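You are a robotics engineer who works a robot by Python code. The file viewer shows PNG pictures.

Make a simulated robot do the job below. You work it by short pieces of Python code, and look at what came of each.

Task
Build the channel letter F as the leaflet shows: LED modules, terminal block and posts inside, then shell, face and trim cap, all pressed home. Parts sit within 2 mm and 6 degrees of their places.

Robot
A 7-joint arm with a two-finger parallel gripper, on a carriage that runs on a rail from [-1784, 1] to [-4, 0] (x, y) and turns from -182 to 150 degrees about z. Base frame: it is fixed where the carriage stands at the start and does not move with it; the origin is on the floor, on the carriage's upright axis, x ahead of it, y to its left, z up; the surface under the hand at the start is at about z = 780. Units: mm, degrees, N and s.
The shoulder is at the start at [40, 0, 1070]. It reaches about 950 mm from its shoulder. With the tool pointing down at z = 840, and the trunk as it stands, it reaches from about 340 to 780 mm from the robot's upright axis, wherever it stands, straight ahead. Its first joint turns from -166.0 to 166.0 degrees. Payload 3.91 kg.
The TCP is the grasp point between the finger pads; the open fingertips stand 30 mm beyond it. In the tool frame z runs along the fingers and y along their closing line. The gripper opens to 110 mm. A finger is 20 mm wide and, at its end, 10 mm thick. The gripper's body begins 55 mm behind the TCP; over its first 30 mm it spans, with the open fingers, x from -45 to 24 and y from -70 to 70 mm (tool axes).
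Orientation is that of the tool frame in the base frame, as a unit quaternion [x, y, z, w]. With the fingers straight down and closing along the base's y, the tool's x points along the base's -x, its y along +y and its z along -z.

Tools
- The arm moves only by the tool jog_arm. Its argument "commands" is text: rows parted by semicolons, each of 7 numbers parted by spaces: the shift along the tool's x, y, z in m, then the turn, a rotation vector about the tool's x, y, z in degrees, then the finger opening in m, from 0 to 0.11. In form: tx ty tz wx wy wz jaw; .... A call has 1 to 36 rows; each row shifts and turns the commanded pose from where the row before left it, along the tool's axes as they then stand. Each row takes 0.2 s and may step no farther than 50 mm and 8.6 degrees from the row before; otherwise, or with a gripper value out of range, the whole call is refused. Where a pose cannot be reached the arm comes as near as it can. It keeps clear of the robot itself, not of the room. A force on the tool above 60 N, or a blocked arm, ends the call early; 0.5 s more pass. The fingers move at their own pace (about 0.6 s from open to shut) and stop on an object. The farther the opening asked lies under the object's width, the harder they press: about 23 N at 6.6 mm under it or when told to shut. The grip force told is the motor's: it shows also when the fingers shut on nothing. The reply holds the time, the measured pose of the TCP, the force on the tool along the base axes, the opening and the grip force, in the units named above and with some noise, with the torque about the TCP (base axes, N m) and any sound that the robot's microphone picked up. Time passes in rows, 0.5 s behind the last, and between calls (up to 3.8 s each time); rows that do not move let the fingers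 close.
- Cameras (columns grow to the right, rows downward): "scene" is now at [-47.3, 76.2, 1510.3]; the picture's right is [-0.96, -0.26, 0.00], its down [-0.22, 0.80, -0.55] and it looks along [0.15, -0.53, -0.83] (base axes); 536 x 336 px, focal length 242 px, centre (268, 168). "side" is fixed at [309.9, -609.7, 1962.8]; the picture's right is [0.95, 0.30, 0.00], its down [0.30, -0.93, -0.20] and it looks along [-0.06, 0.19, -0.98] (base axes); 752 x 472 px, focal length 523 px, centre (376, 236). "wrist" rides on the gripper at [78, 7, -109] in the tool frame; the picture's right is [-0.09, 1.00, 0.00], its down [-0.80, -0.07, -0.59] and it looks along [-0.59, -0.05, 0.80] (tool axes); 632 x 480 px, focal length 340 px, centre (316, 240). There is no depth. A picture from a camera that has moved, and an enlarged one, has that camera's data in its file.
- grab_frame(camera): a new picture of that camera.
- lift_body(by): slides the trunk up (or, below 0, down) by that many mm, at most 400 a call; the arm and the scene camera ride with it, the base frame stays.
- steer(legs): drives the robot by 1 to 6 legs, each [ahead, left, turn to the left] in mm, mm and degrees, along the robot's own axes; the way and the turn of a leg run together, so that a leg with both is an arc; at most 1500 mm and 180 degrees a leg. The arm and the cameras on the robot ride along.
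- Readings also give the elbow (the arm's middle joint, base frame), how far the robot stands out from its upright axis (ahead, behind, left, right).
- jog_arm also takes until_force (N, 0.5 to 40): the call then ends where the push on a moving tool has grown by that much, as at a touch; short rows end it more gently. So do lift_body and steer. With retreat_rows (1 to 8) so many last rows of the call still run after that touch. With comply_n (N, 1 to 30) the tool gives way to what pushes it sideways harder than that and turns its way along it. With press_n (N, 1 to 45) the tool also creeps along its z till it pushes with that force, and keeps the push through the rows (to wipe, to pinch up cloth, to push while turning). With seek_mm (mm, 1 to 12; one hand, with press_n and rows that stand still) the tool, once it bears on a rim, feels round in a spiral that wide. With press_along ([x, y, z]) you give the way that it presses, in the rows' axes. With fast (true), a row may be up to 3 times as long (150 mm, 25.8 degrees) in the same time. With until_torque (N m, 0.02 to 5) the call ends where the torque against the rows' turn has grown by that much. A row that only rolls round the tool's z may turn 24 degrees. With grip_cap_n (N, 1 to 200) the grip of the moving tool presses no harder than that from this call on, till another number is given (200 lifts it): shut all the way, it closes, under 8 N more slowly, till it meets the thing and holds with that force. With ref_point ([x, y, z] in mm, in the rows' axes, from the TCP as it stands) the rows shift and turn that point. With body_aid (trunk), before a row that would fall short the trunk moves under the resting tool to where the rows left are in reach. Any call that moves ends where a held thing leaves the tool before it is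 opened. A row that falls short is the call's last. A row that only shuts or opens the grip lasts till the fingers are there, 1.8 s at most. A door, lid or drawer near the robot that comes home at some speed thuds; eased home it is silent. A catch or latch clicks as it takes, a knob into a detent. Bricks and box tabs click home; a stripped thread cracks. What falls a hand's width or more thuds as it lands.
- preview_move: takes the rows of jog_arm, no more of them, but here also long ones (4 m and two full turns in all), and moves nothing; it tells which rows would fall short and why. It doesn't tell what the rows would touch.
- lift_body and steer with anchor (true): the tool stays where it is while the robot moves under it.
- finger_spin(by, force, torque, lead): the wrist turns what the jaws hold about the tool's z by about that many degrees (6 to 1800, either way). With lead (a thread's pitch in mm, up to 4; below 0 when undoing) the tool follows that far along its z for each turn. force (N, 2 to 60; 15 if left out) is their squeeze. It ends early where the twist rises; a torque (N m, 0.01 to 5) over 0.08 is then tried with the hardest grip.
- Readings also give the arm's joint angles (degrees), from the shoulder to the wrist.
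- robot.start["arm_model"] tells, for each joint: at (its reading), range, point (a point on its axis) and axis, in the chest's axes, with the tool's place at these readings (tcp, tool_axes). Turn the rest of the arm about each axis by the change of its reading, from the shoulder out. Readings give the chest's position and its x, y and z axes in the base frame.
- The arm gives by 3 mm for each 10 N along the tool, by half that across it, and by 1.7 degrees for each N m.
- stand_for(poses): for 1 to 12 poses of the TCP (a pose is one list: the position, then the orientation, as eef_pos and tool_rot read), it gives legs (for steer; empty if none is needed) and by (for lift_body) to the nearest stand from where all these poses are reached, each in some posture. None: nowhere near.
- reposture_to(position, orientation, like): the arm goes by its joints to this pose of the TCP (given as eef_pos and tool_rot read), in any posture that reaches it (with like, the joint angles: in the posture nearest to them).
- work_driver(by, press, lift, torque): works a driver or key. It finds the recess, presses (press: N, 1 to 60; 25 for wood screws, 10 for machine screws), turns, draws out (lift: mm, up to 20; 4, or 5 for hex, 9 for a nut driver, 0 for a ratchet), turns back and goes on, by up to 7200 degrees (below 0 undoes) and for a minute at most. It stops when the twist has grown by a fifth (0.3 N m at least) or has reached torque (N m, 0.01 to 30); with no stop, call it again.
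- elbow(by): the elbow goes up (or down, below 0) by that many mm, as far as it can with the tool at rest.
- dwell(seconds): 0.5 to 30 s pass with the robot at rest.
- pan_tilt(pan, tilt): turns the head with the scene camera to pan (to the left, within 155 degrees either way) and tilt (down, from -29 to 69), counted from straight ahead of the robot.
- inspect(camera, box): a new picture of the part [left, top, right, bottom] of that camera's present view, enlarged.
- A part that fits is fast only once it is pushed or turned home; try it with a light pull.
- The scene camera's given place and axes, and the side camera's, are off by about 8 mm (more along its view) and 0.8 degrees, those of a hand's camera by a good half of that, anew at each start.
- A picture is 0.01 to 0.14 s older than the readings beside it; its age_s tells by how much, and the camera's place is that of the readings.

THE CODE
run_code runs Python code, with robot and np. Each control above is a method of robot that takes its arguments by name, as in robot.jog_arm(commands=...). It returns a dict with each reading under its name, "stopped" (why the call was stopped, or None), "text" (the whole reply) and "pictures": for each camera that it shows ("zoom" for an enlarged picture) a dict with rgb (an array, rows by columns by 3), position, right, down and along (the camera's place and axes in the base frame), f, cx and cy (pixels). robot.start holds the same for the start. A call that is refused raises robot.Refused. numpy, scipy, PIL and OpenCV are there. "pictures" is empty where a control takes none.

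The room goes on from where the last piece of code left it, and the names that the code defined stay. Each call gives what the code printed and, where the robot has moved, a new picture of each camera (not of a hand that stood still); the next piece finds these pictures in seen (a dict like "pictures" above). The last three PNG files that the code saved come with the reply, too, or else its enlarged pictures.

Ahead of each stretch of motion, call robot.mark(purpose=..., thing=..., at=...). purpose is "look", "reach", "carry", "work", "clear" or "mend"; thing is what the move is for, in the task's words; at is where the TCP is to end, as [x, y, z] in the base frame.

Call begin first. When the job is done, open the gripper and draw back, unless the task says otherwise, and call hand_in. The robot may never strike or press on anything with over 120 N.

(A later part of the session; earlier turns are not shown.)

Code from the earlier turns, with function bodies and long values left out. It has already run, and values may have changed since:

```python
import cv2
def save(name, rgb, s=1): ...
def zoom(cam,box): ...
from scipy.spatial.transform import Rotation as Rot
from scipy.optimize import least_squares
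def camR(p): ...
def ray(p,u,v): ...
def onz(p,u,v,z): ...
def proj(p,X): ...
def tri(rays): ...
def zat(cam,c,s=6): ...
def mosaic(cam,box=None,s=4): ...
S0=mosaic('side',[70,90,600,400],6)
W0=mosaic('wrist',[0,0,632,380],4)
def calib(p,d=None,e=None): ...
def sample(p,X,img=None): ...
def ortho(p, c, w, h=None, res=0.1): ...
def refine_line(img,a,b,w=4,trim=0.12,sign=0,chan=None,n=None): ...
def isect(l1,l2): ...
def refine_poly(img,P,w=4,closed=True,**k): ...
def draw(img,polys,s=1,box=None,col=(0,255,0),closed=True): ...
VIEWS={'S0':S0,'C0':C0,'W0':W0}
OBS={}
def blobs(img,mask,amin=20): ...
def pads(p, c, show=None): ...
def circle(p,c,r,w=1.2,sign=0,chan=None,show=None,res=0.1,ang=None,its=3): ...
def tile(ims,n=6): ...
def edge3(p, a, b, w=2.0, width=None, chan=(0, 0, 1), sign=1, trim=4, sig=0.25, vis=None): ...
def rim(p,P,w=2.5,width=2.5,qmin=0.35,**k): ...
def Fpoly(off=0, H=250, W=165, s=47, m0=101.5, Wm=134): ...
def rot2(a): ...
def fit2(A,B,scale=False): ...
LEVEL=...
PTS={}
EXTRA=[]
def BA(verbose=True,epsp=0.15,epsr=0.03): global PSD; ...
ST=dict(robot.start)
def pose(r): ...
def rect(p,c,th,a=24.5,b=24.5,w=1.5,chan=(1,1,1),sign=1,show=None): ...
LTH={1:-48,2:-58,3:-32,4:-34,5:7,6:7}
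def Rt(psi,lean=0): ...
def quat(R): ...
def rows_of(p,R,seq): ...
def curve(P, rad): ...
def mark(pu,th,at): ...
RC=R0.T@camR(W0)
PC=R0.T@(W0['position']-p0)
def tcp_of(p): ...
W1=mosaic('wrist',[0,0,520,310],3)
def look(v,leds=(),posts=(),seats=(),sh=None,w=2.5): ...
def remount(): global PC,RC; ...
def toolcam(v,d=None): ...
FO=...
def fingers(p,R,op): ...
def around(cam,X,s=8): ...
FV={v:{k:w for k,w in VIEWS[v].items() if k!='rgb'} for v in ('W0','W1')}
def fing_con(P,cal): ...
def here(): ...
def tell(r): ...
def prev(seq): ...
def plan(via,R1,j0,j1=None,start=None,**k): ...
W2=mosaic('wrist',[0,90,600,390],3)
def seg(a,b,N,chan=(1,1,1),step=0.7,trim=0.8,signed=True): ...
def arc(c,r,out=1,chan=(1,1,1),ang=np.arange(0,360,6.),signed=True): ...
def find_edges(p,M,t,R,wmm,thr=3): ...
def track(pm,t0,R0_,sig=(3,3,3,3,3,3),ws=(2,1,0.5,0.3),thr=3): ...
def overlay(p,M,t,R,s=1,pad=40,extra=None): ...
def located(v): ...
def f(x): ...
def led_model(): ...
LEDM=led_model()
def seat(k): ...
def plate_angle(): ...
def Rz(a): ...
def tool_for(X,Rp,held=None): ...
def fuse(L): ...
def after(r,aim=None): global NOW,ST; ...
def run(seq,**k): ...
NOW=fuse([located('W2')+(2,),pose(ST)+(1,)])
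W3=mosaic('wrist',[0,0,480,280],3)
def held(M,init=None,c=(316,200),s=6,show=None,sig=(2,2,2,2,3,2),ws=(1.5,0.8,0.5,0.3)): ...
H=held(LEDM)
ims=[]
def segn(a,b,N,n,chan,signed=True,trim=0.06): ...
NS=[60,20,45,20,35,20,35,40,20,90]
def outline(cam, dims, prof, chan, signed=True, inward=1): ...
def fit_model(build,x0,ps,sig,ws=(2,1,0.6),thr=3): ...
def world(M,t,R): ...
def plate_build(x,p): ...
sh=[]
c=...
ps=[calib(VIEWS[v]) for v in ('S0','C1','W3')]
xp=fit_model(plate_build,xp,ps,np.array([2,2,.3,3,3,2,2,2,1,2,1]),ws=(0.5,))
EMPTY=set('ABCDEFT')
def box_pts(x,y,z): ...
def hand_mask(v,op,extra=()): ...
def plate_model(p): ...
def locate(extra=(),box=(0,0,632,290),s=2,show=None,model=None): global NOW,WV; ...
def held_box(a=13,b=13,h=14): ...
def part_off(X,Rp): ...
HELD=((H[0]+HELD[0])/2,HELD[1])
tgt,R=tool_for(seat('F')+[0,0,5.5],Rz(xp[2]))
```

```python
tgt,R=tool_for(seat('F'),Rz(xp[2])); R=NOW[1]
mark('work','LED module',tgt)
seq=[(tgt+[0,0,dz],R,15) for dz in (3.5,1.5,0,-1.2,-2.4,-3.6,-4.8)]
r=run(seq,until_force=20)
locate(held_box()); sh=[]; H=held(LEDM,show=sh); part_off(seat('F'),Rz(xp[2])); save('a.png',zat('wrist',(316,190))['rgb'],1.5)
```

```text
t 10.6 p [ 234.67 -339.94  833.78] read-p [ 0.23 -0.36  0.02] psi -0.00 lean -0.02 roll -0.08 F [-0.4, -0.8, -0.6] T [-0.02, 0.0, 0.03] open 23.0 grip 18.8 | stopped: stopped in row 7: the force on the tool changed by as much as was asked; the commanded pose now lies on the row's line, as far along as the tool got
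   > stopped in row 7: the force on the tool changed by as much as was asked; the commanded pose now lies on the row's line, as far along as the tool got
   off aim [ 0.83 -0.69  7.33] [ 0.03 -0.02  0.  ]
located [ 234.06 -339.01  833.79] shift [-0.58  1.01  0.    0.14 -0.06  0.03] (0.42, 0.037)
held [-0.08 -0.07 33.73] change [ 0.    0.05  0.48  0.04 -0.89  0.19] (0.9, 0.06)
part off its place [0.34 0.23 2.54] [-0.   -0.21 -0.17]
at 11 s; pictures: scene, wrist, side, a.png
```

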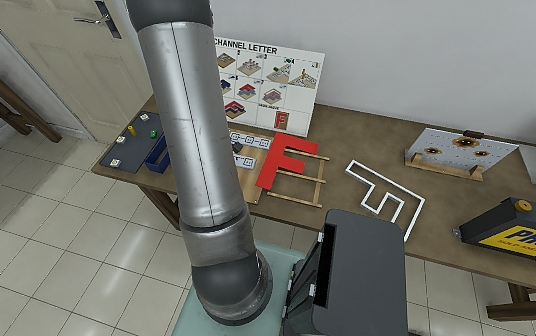

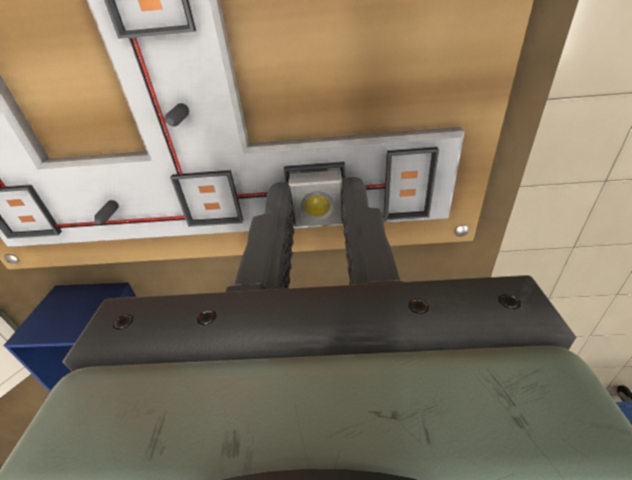

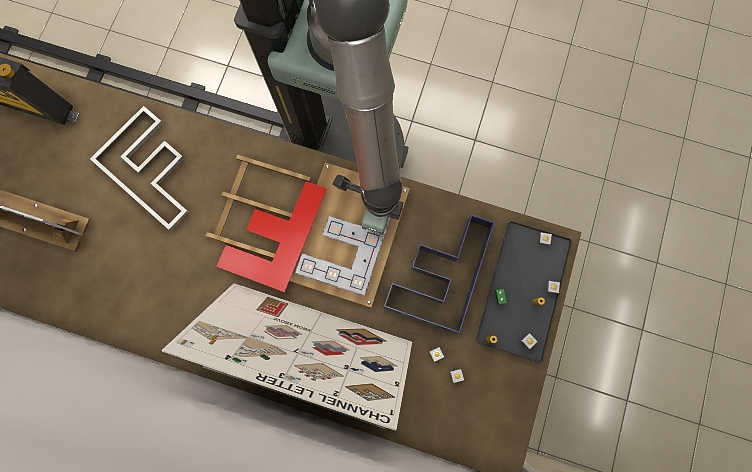

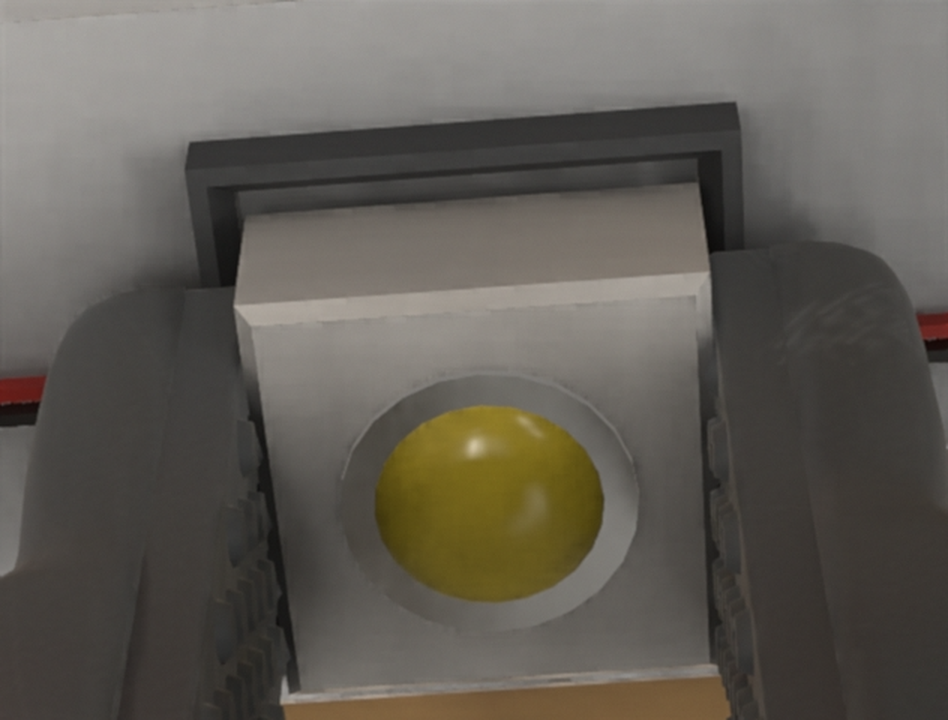

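```python
HELD=(H[0],HELD[1])
tgt,R=tool_for(seat('F'),Rz(xp[2])); R=NOW[1]; print(tgt)
seq=[(tgt+[0,0,dz],R,15) for dz in (1.5,0,-1.5,-1.5,-1.5)]
r=run(seq); CMD=seq[-1]
locate(held_box()); H=held(LEDM); part_off(seat('F'),Rz(xp[2])); save('a.png',zat('wrist',(316,190))['rgb'],1.5)
```

```text
[ 233.84 -339.29  830.77]
t 11.6 p [ 234.7  -339.92  833.75] read-p [ 0.2  -0.38  0.05] psi -0.00 lean 0.00 roll -0.07 F [-0.6, 1.0, 12.2] T [0.1, 0.02, -0.03] open 23.0 grip 17.6 | stopped: None
   > mean force: [-0.25, 0.93, 11.7]
   off aim [ 0.86 -0.63  4.48] [-0.13  0.04 -0.02]
located [ 234.06 -339.06  833.78] shift [-0.59  0.95  0.02  0.15 -0.08  0.03] (0.42, 0.037)
held [-0.05 -0.07 33.62] change [-0.03 -0.    0.11  0.06 -1.    0.17] (0.91, 0.064)
part off its place [0.37 0.24 3.  ] [ 0.02 -0.25 -0.16]
at 12 s; pictures: scene, wrist, side, a.png
```

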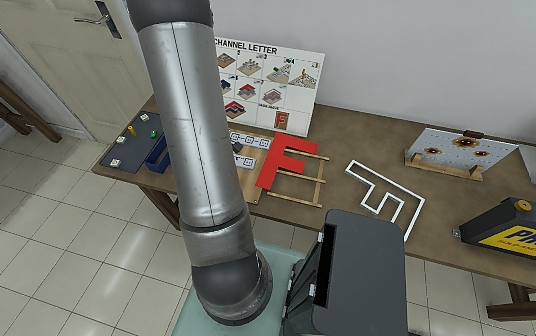

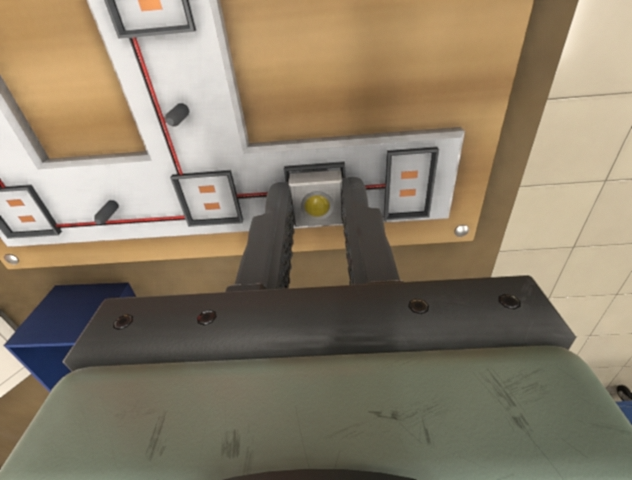

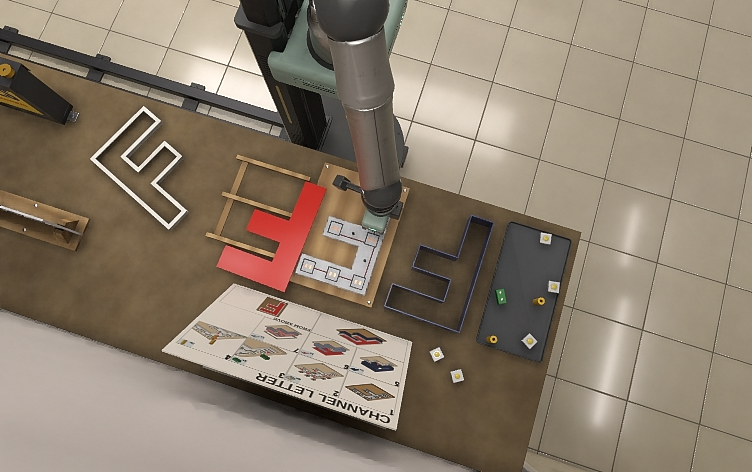

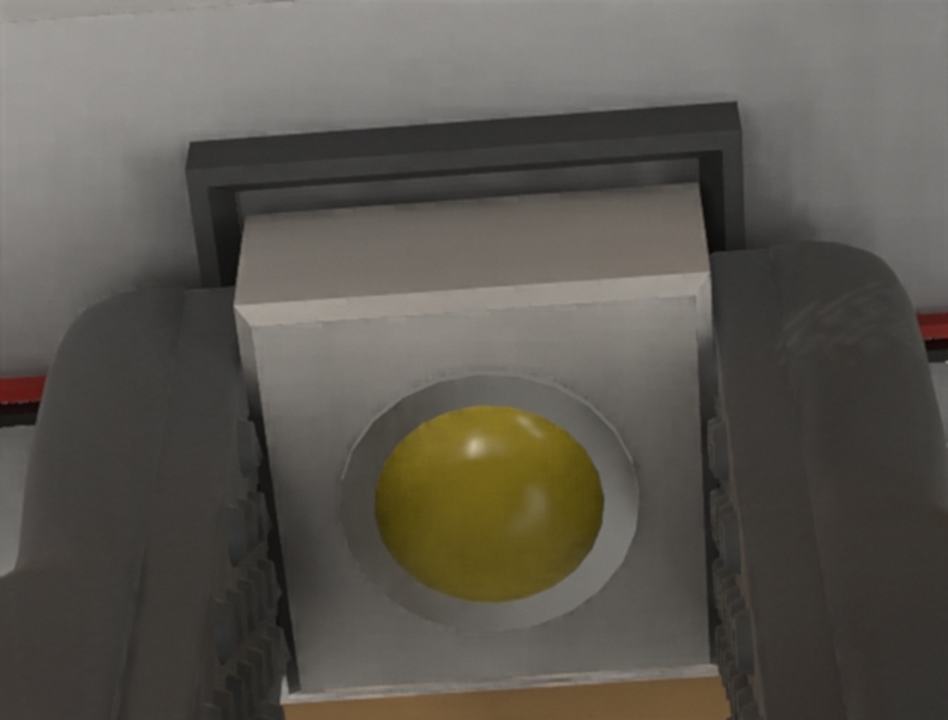

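```python
za=zat('wrist',(210,197),6); za['cam']='wrist'; save('a.png',np.clip(za['rgb']*1.5,0,255),2)
zb=zat('wrist',(412,184),6); zb['cam']='wrist'; save('b.png',np.clip(zb['rgb']*1.5,0,255),2)
zc=zat('wrist',(316,180),9); zc['cam']='wrist'; save('c.png',np.clip(zc['rgb']*2.0,0,255),2)
```

```text
at 12 s; pictures: a.png, b.png, c.png
```

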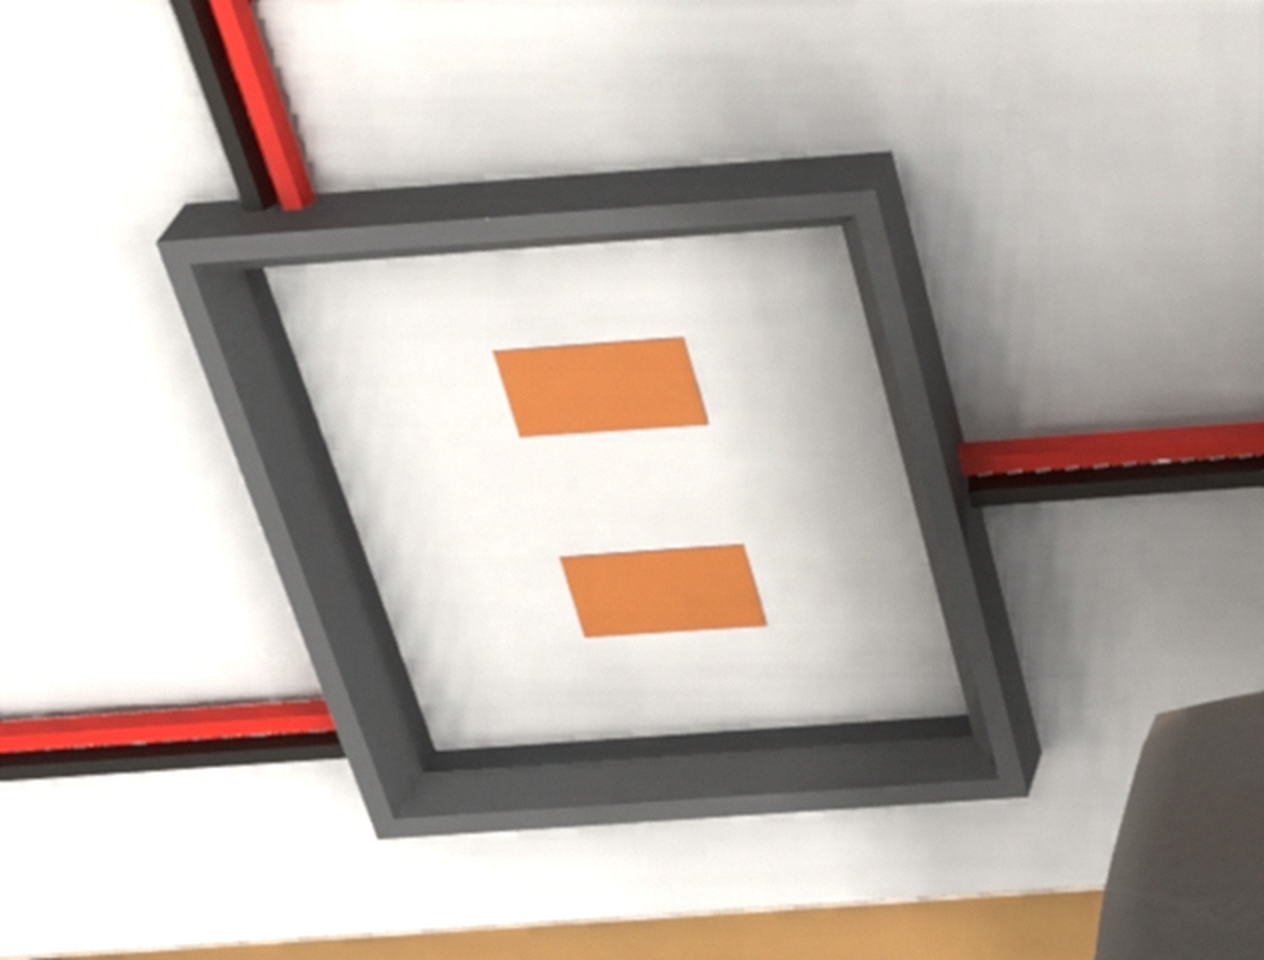

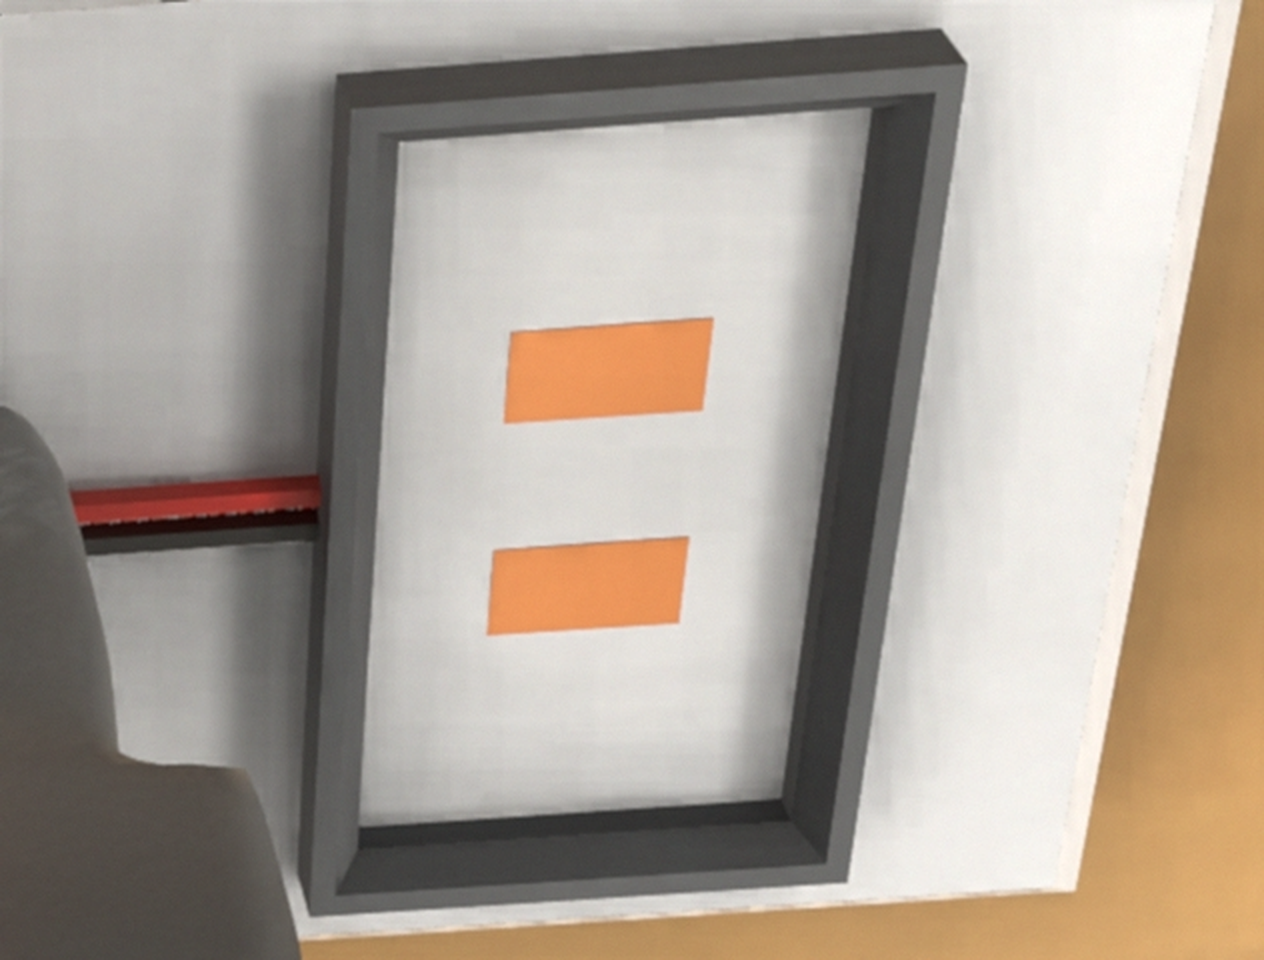

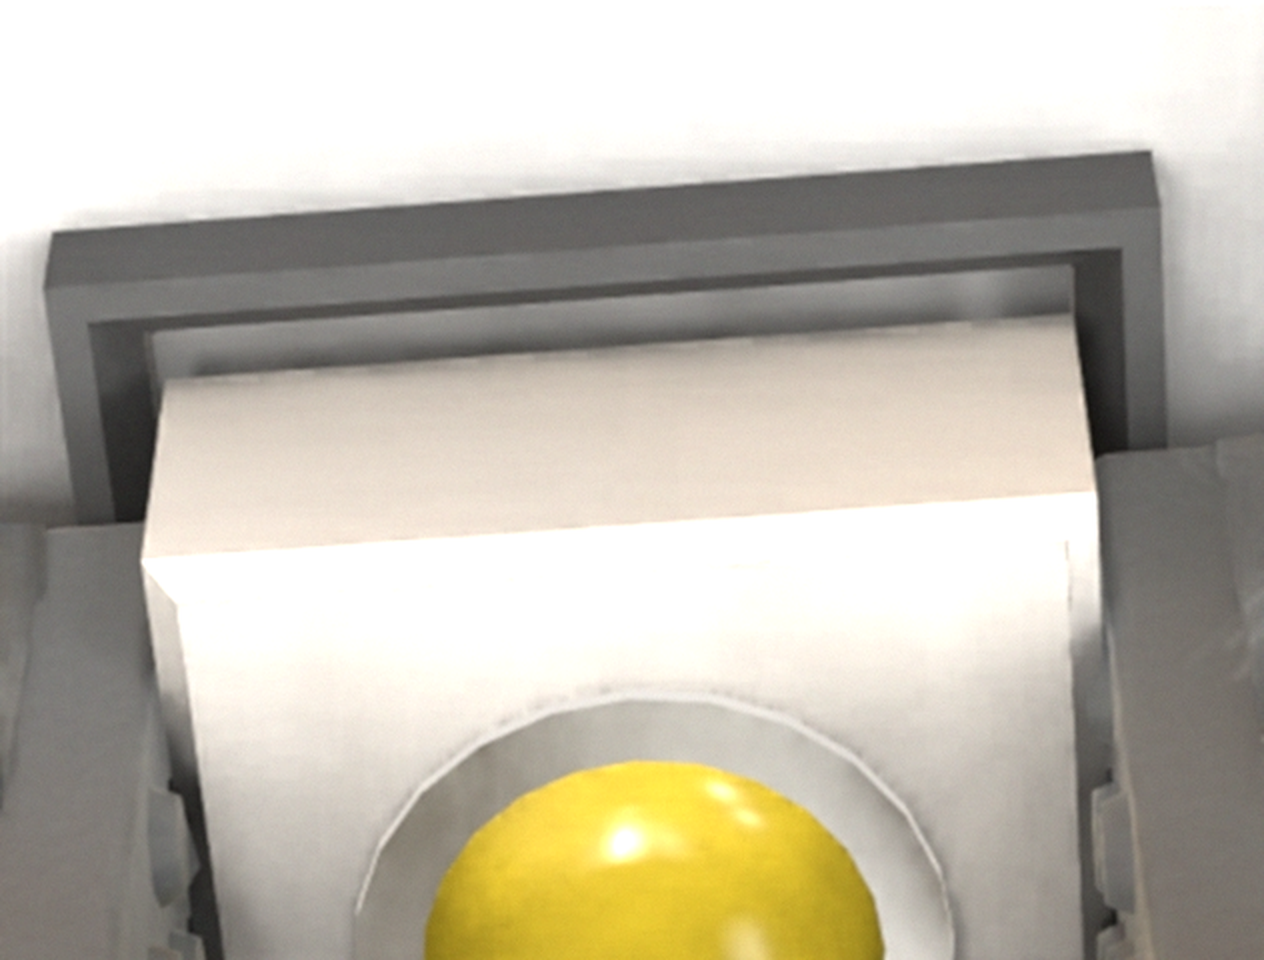

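```python
def atnow(z):
    z=dict(z); z.update(position=NOW[0]+NOW[1]@PC,right=NOW[1]@RC[:,0],down=NOW[1]@RC[:,1],along=NOW[1]@RC[:,2]); return calib(z)
pa,pc=atnow(za),atnow(zc); Rp=Rz(xp[2])
ob=[(pa,'E',0,(-1,-1),(185,204)),(pa,'E',0,(-1,1),(892,152)),(pa,'E',0,(1,1),(1042,751)),
(pa,'E',1,(-1,-1),(158,242)),(pa,'E',1,(-1,1),(874,190)),(pa,'E',1,(1,1),(1028,796)),(pa,'E',1,(1,-1),(378,839)),
(pa,'E',2,(-1,-1),(193,265)),(pa,'E',2,(-1,1),(853,216)),(pa,'E',2,(1,1),(997,778)),(pa,'E',2,(1,-1),(396,818)),
(pa,'E',3,(-1,1),(843,226)),(pa,'E',3,(1,-1),(424,771)),(pa,'E',4,(1,-1),(436,750))]
def f(x):
    lv=[(x[0],x[5]),(x[0],x[1]),(x[2],x[1]),(x[3],x[4]),(x[3],x[5])]
    return np.concatenate([proj(p,seat(k)+Rp@[s[0]*lv[l][0]+x[6],s[1]*lv[l][0]+x[7],lv[l][1]])-np.array(uv)/2 for p,k,l,s,uv in ob]+[x[5:]*[5,2,2]])
s=least_squares(f,[14.8,4,13.6,12.4,2,0,0,0]); print(s.x,s.fun.std())
for uv,zz in (((52,232),0),((1152,151),0),((45,288),s.x[1]),((1160,206),s.x[1])): print('rim',Rp.T@(onz(pc,uv[0]/2,uv[1]/2,seat('F')[2]+zz)-seat('F')))
for zz in (2,3,4,5):
    print('led low',[Rp.T@(onz(pc,uv[0]/2,uv[1]/2,seat('F')[2]+zz)-seat('F')) for uv in ((166,380),(1074,314))])
for zz in (13,14,15):
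    print('led up',[Rp.T@(onz(pc,uv[0]/2,uv[1]/2,seat('F')[2]+zz)-seat('F')) for uv in ((142,558),(1097,490))])
```

```text
[14.58  3.49 13.48 12.34  1.72  0.01  0.04 -0.06] 0.3471033763913855
rim [-14.51 -14.66   0.  ]
rim [-14.51  14.59   0.  ]
rim [-14.54 -14.58   3.49]
rim [-14.54  14.57   3.49]
led low [array([-10.96, -11.93,   2.  ]), array([-10.96,  12.29,   2.  ])]
led low [array([-11.44, -11.81,   3.  ]), array([-11.44,  12.25,   3.  ])]
led low [array([-11.92, -11.69,   4.  ]), array([-11.93,  12.21,   4.  ])]
led low [array([-12.41, -11.57,   5.  ]), array([-12.41,  12.17,   5.  ])]
led up [array([-11.43, -11.81,  13.  ]), array([-11.43,  12.25,  13.  ])]
led up [array([-11.95, -11.68,  14.  ]), array([-11.95,  12.21,  14.  ])]
led up [array([-12.47, -11.55,  15.  ]), array([-12.47,  12.17,  15.  ])]
at 12 s; pictures: none, as the robot has not moved
```

```python
ims=[]
for k in (6,5):
    z=around('scene',PTS[f'led{k}']-[0,0,6],14); p=calib(z); c=PTS[f'led{k}']; R=Rz(LTH[k])
    L=[proj(p,c+np.array([(-12,-12,-d),(-12,12,-d),(12,12,-d)])@R.T) for d in (1.1,11.3,14.3)]
    im=np.clip(z['rgb']*1.3,0,255).astype(np.uint8); ims+=[draw(im,[],1.2),draw(im,L,1.2,closed=False)]
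save('a.png',tile(ims,2))
# table corner and tray floor
def cornerpx(img,P,w=4): return refine_poly(img,P,w,closed=False)[0][1]
a=cornerpx(S0['rgb'],np.array([(1280,353),(1381,385),(1350,500)])/0.45); b=cornerpx(W0['rgb'],np.array([(780,482),(859,477),(865,440)])/0.5); c=cornerpx(W2['rgb'],(np.array([(560,0),(560,0),(560,0)])),4) if 0 else None
print('table corner',tri([ray(calib(S0),*a),ray(calib(W0),*b)]))
print('shell foot',onz(calib(W0),1235/1.3+700,425/1.3,777),onz(calib(W0),1235/1.3+700,425/1.3,775),PTS['shell8'],PTS['led1'],PTS['led6'],PTS['post1'],PTS['cap0'],PTS['face1'])
z=zoom('scene',[254,51,268,61]); save('b.png',z['rgb'],1.5)
z=zoom('scene',[266,60,292,80]); save('c.png',z['rgb'],2)
```

```text
table corner (array([ 687.45, -226.83,  775.87]), [0.03942888736608692, 0.039428887366084506])
shell foot [ 428.9 -279.   777. ] [ 429.37 -278.51  775.  ] [ 429.74 -279.8   827.19] [ 445.06 -591.72  789.39] [ 608.15 -271.13  793.25] [ 547.96 -525.58  819.38] [-454.69 -408.67  791.46] [ -84.04 -556.2   782.84]
at 12 s; pictures: a.png, b.png, c.png
```

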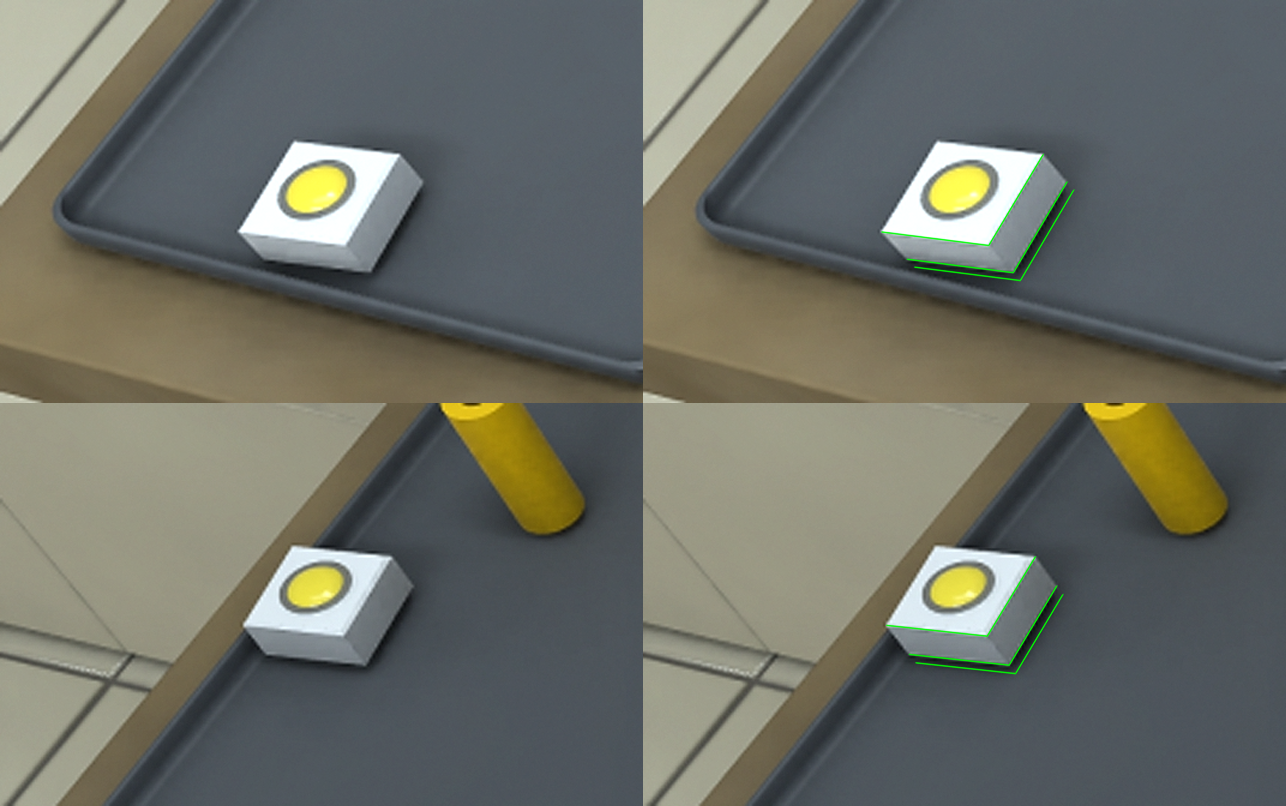

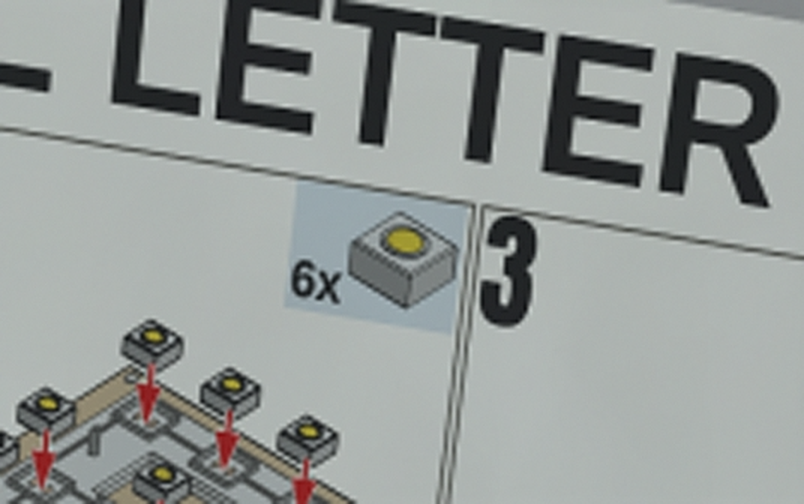

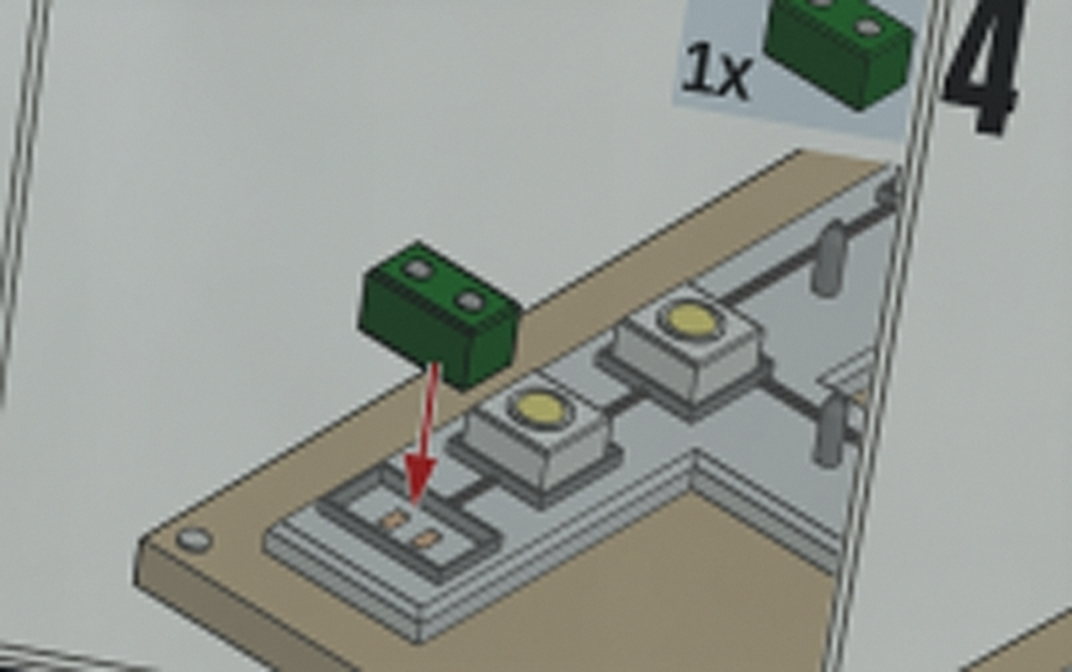

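```python
z=zat('wrist',(316,200),6); z['cam']='wrist'
for nm,v,uvs in (('23.0',z,[(247/2,264/2),(1029/2,210/2)]),('38.8',W1,[(363/1.8+600,394/1.8+330),(893/1.8+600,357/1.8+330)])):
    X=[onz(toolcam(v),*u,30) for u in uvs]; print(nm,X,X[1][1]-X[0][1])
im=np.hstack([W0['rgb'][735:815,740:840],W0['rgb'][665:745,1705:1805]]).astype(float)
save('a.png',np.clip((im-40)*4,0,255),6)
a=around('side',seat('F'),8); b=around('scene',seat('F'),6); save('b.png',tile([a['rgb'],b['rgb']],2))
```

```text
23.0 [array([  9.7 , -15.34,  30.  ]), array([ 9.48, 15.51, 30.  ])] 30.84922571874801
38.8 [array([  9.84, -23.08,  30.  ]), array([ 9.54, 23.37, 30.  ])] 46.445350547852975
at 12 s; pictures: a.png, b.png
```

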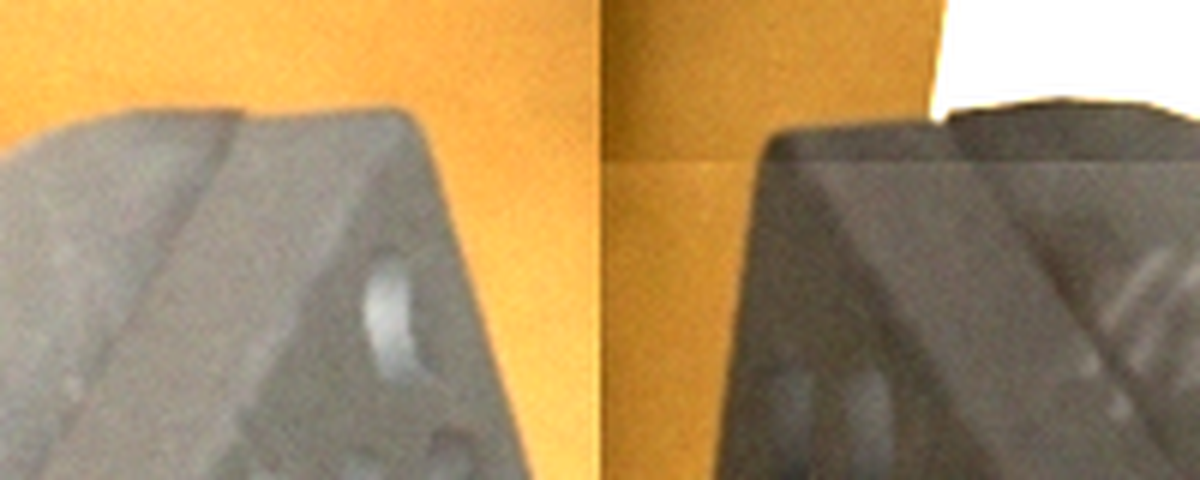

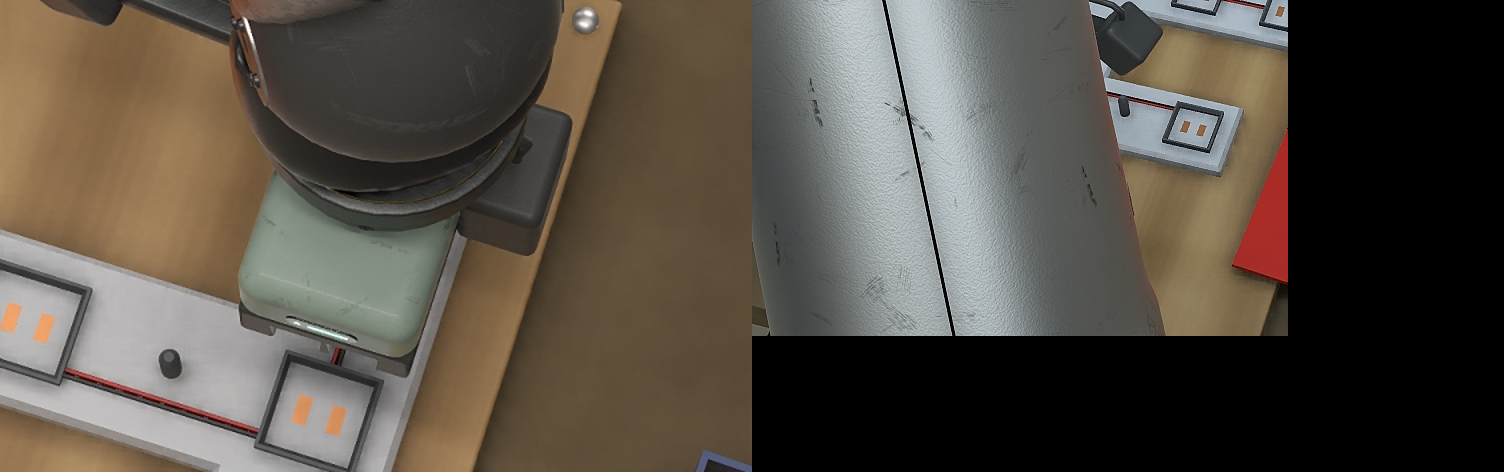

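```python
for zz in (30,32,33,34):
    g=[]
    for op,v,uvs in ((23.0,z,[(247/2,264/2),(1029/2,210/2)]),(38.8,W1,[(363/1.8+600,394/1.8+330),(893/1.8+600,357/1.8+330)]),(110.05,W0,[(245/6+740,114/6+735),(346/6+1705,119/6+665)])):
        X=[onz(toolcam(v),*u,zz) for u in uvs]; g.append(X[1][1]-X[0][1]-op)
    print(zz,np.array(g),X)
```

```text
30 [7.85 7.65 6.19] [array([  9.8 , -58.08,  30.  ]), array([ 9.13, 58.16, 30.  ])]
32 [8.27 8.29 7.79] [array([  8.79, -58.97,  32.  ]), array([ 8.11, 58.87, 32.  ])]
33 [8.49 8.61 8.59] [array([  8.28, -59.41,  33.  ]), array([ 7.6 , 59.23, 33.  ])]
34 [8.7  8.93 9.39] [array([  7.78, -59.86,  34.  ]), array([ 7.09, 59.58, 34.  ])]
at 12 s; pictures: none, as the robot has not moved
```

```python
FV['Z']={k:w for k,w in z.items() if k!='rgb'}
NOTCH=((23.0,'Z',[(247/2,264/2),(1029/2,210/2)]),(38.8,'W1',[(363/1.8+600,394/1.8+330),(893/1.8+600,357/1.8+330)]),(110.05,'W0',[(245/6+740,114/6+735),(346/6+1705,119/6+665)]))
def notch_con(P,cal):
    g=[]
    for op,v,uvs in NOTCH:
        tc=toolcam(FV[v],cal['wrist']); X=[onz(tc,*u,29.9) for u in uvs]; g.append(X[1][1]-X[0][1]-op)
    return (g[2]-(g[0]+g[1])/2)/0.05
EXTRA.append(notch_con)
old=seat('F').copy(); BA(); d=seat('F')-old; print(d)
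for v,uv,sx,sy,op in FO: print(v,sx,sy*op/2,onz(toolcam(v),*uv,30))
xp[:2]+=d[:2]; ps=[calib(VIEWS[v]) for v in ('S0','C1','W3')]
xp=fit_model(plate_build,xp,ps,np.array([2,2,.3,3,3,2,2,2,1,2,1]),ws=(1,0.5)); print(xp)
NOW=(NOW[0]+[0,0,0],NOW[1]); locate(held_box()); locate(held_box())
H=held(LEDM,(np.array([1.5,0,31.2]),HELD[1])); HELD=(H[0],HELD[1]); part_off(seat('F'),Rz(xp[2]))
```

```text
side [ 0.34 -1.55  4.77  0.05  0.   -0.08] +- [1.09 1.41 1.39 0.07 0.05 0.1 ]
scene [ 1.02 -1.4   7.09  0.36  0.49 -0.06] +- [1.27 0.97 1.12 0.04 0.07 0.09]
wrist [ -1.47   0.78 -11.44  -0.53   0.25  -0.32] +- [0.35 0.39 0.21 0.11 0.1  0.1 ]
C0 30 rms 0.07 max 0.24 face3 
C1 17 rms 0.06 max 0.16 led1 
S0 51 rms 0.04 max 0.13 pin2 
S1 10 rms 0.02 max 0.04 shell8 
W0 17 rms 0.03 max 0.08 tb [-0.13  0.07  0.    0.07  0.01 -0.02]
W1 6 rms 0.03 max 0.05 led5 [-0.33 -0.08  0.55 -0.03  0.01  0.03]
W2 3 rms 0.03 max 0.03 tb [ 0.49 -0.16 -0.34 -0.08 -0.03  0.04]
W3 8 rms 0.02 max 0.05 pin2 [-0.01  0.18 -0.16  0.04 -0.03  0.03]
[-1.57  0.2   2.88]
W0 1 -55.05 [  9.65 -55.91  30.  ]
W0 1 55.05 [ 9.42 55.73 30.  ]
W0 -1 -55.05 [ -9.56 -55.89  30.  ]
W0 -1 55.05 [-9.75 55.77 30.  ]
W1 1 -19.4 [  9.46 -20.11  30.  ]
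W1 1 19.4 [ 9.59 20.57 30.  ]
fit [(0.97, 0.058), (0.83, 0.125), (0.44, 0.095)]
[ 255.67 -518.94   -0.17  249.7   164.78   47.95  100.84  134.78    1.98    7.87    2.27]
located [ 234.11 -338.98  833.72] shift [ 0.05  0.08 -0.05 -0.    0.    0.01] (0.42, 0.037)
located [ 234.11 -338.98  833.72] shift [ 0.   -0.   -0.01 -0.   -0.   -0.  ] (0.42, 0.037)
held [ 1.58  0.05 30.67] change [-0.08  0.05  0.53  0.   -0.96  0.25] (0.9, 0.064)
part off its place [0.33 0.24 3.11] [ 0.02 -0.26 -0.26]
at 12 s; pictures: 204_zoom.png, 205_zoom.png, 206_zoom.png
```

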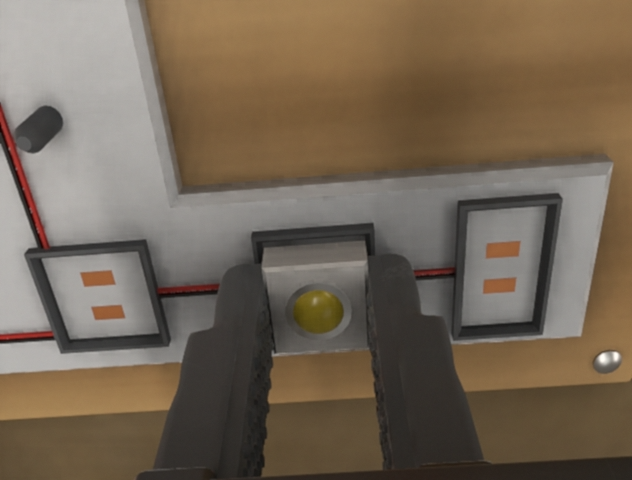

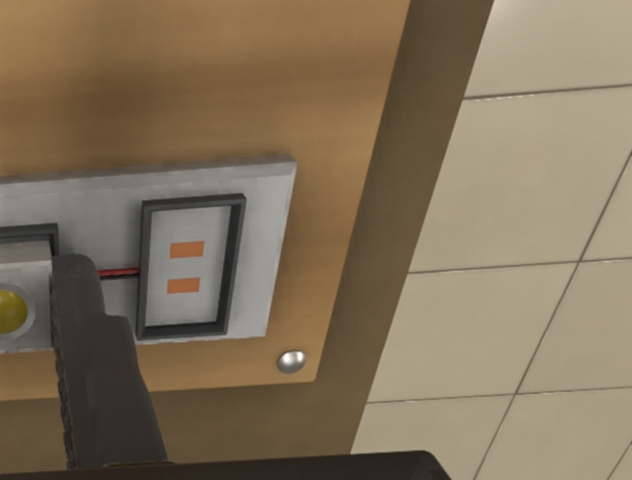

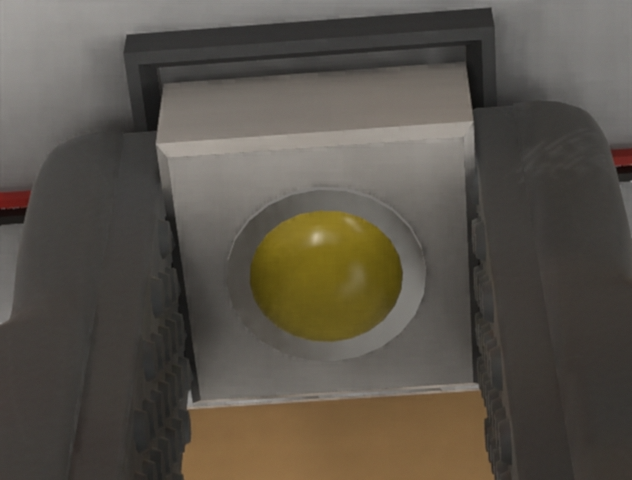

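```python
def run(seq,base=None,**k): return after(robot.jog_arm(commands=rows_of(*(base or NOW),seq),**k),seq[-1])
R=NOW[1]; p=NOW[0]; g=seat('F')+[0,0,35.4]
mark('mend','LED module',g)
seq=[(p+[0,0,0.1],R,15),(p+[0,0,0.1],R,31),(g,R,31),(g,R,31),(g,R,15)]
r=run(seq,base=(p-[0,0,4.5],R))
locate(held_box()); H=held(LEDM,(np.array([0,0,35.4]),HELD[1]),sig=(2,1,1,.5,.5,1)); HELD=(H[0],HELD[1]); part_off(seat('F'),Rz(xp[2]))
save('a.png',zat('wrist',(316,190))['rgb'],1.5)
```

```text
t 13.2 p [ 231.89 -339.86  835.08] read-p [-0.59 -0.64  0.12] psi 0.03 lean 0.08 roll 0.04 F [0.1, -0.6, 0.2] T [0.02, 0.02, -0.01] open 23.0 grip 18.6 | stopped: None
   > mean force: [-0.06, -0.07, 0.2]
   off aim [-0.7  -1.46 -0.49] [-0.07  0.02 -0.01]
located [ 231.66 -339.5   834.93] shift [-0.23  0.38 -0.16  0.04  0.    0.01] (0.43, 0.037)
held [-0.28  0.01 34.82] change [ 0.28  0.01  0.58 -0.1   0.01  0.13] (0.49, 0.034)
part off its place [-0.26 -0.32  0.18] [ 0.02 -0.24 -0.26]
at 13 s; pictures: scene, wrist, side, a.png
```

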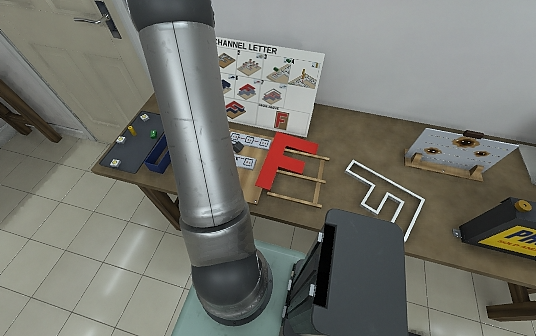

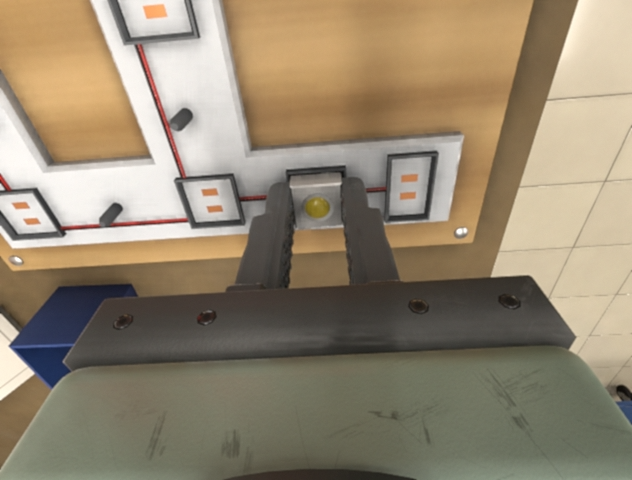

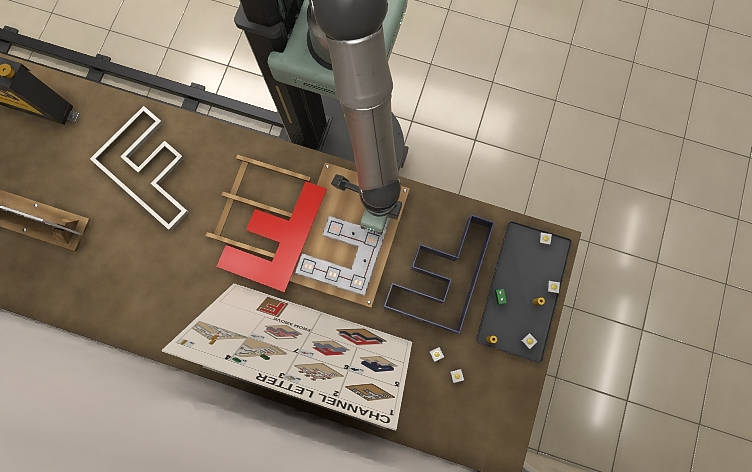

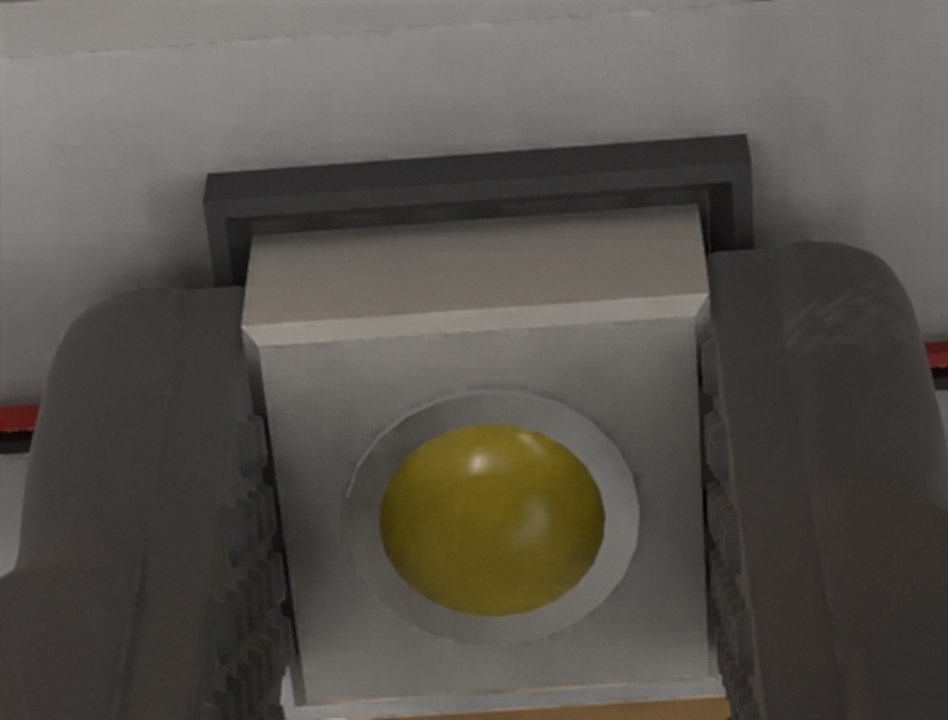

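```python
p,R=NOW; mark('work','LED module',p)
seq=[(p+[0,0,dz],R,15) for dz in (-3,-6,-6,-6)]
r=run(seq); CMD=seq[-1][:2]; P0=p.copy()
locate(held_box()); H=held(LEDM,sig=(2,1,1,.5,.5,1))
```

```text
t 14.1 p [ 231.42 -340.46  833.75] read-p [-0.32 -0.34  0.25] psi 0.06 lean 0.00 roll 0.03 F [-0.2, 1.3, 12.3] T [0.04, 0.06, -0.03] open 23.0 grip 18.7 | stopped: None
   > mean force: [-0.72, 0.71, 11.74]
   > heard: snap
   off aim [-0.25 -0.96  4.82] [-0.05  0.07  0.01]
located [ 231.54 -339.22  833.69] shift [ 0.16  1.28 -0.06  0.06 -0.05 -0.02] (0.45, 0.036)
held [-0.62  0.   33.52] change [ 0.35 -0.01  1.3  -0.15  0.46  0.18] (0.67, 0.031)
at 14 s; pictures: scene, wrist, side, 224_zoom.png, 225_zoom.png, 226_zoom.png
```

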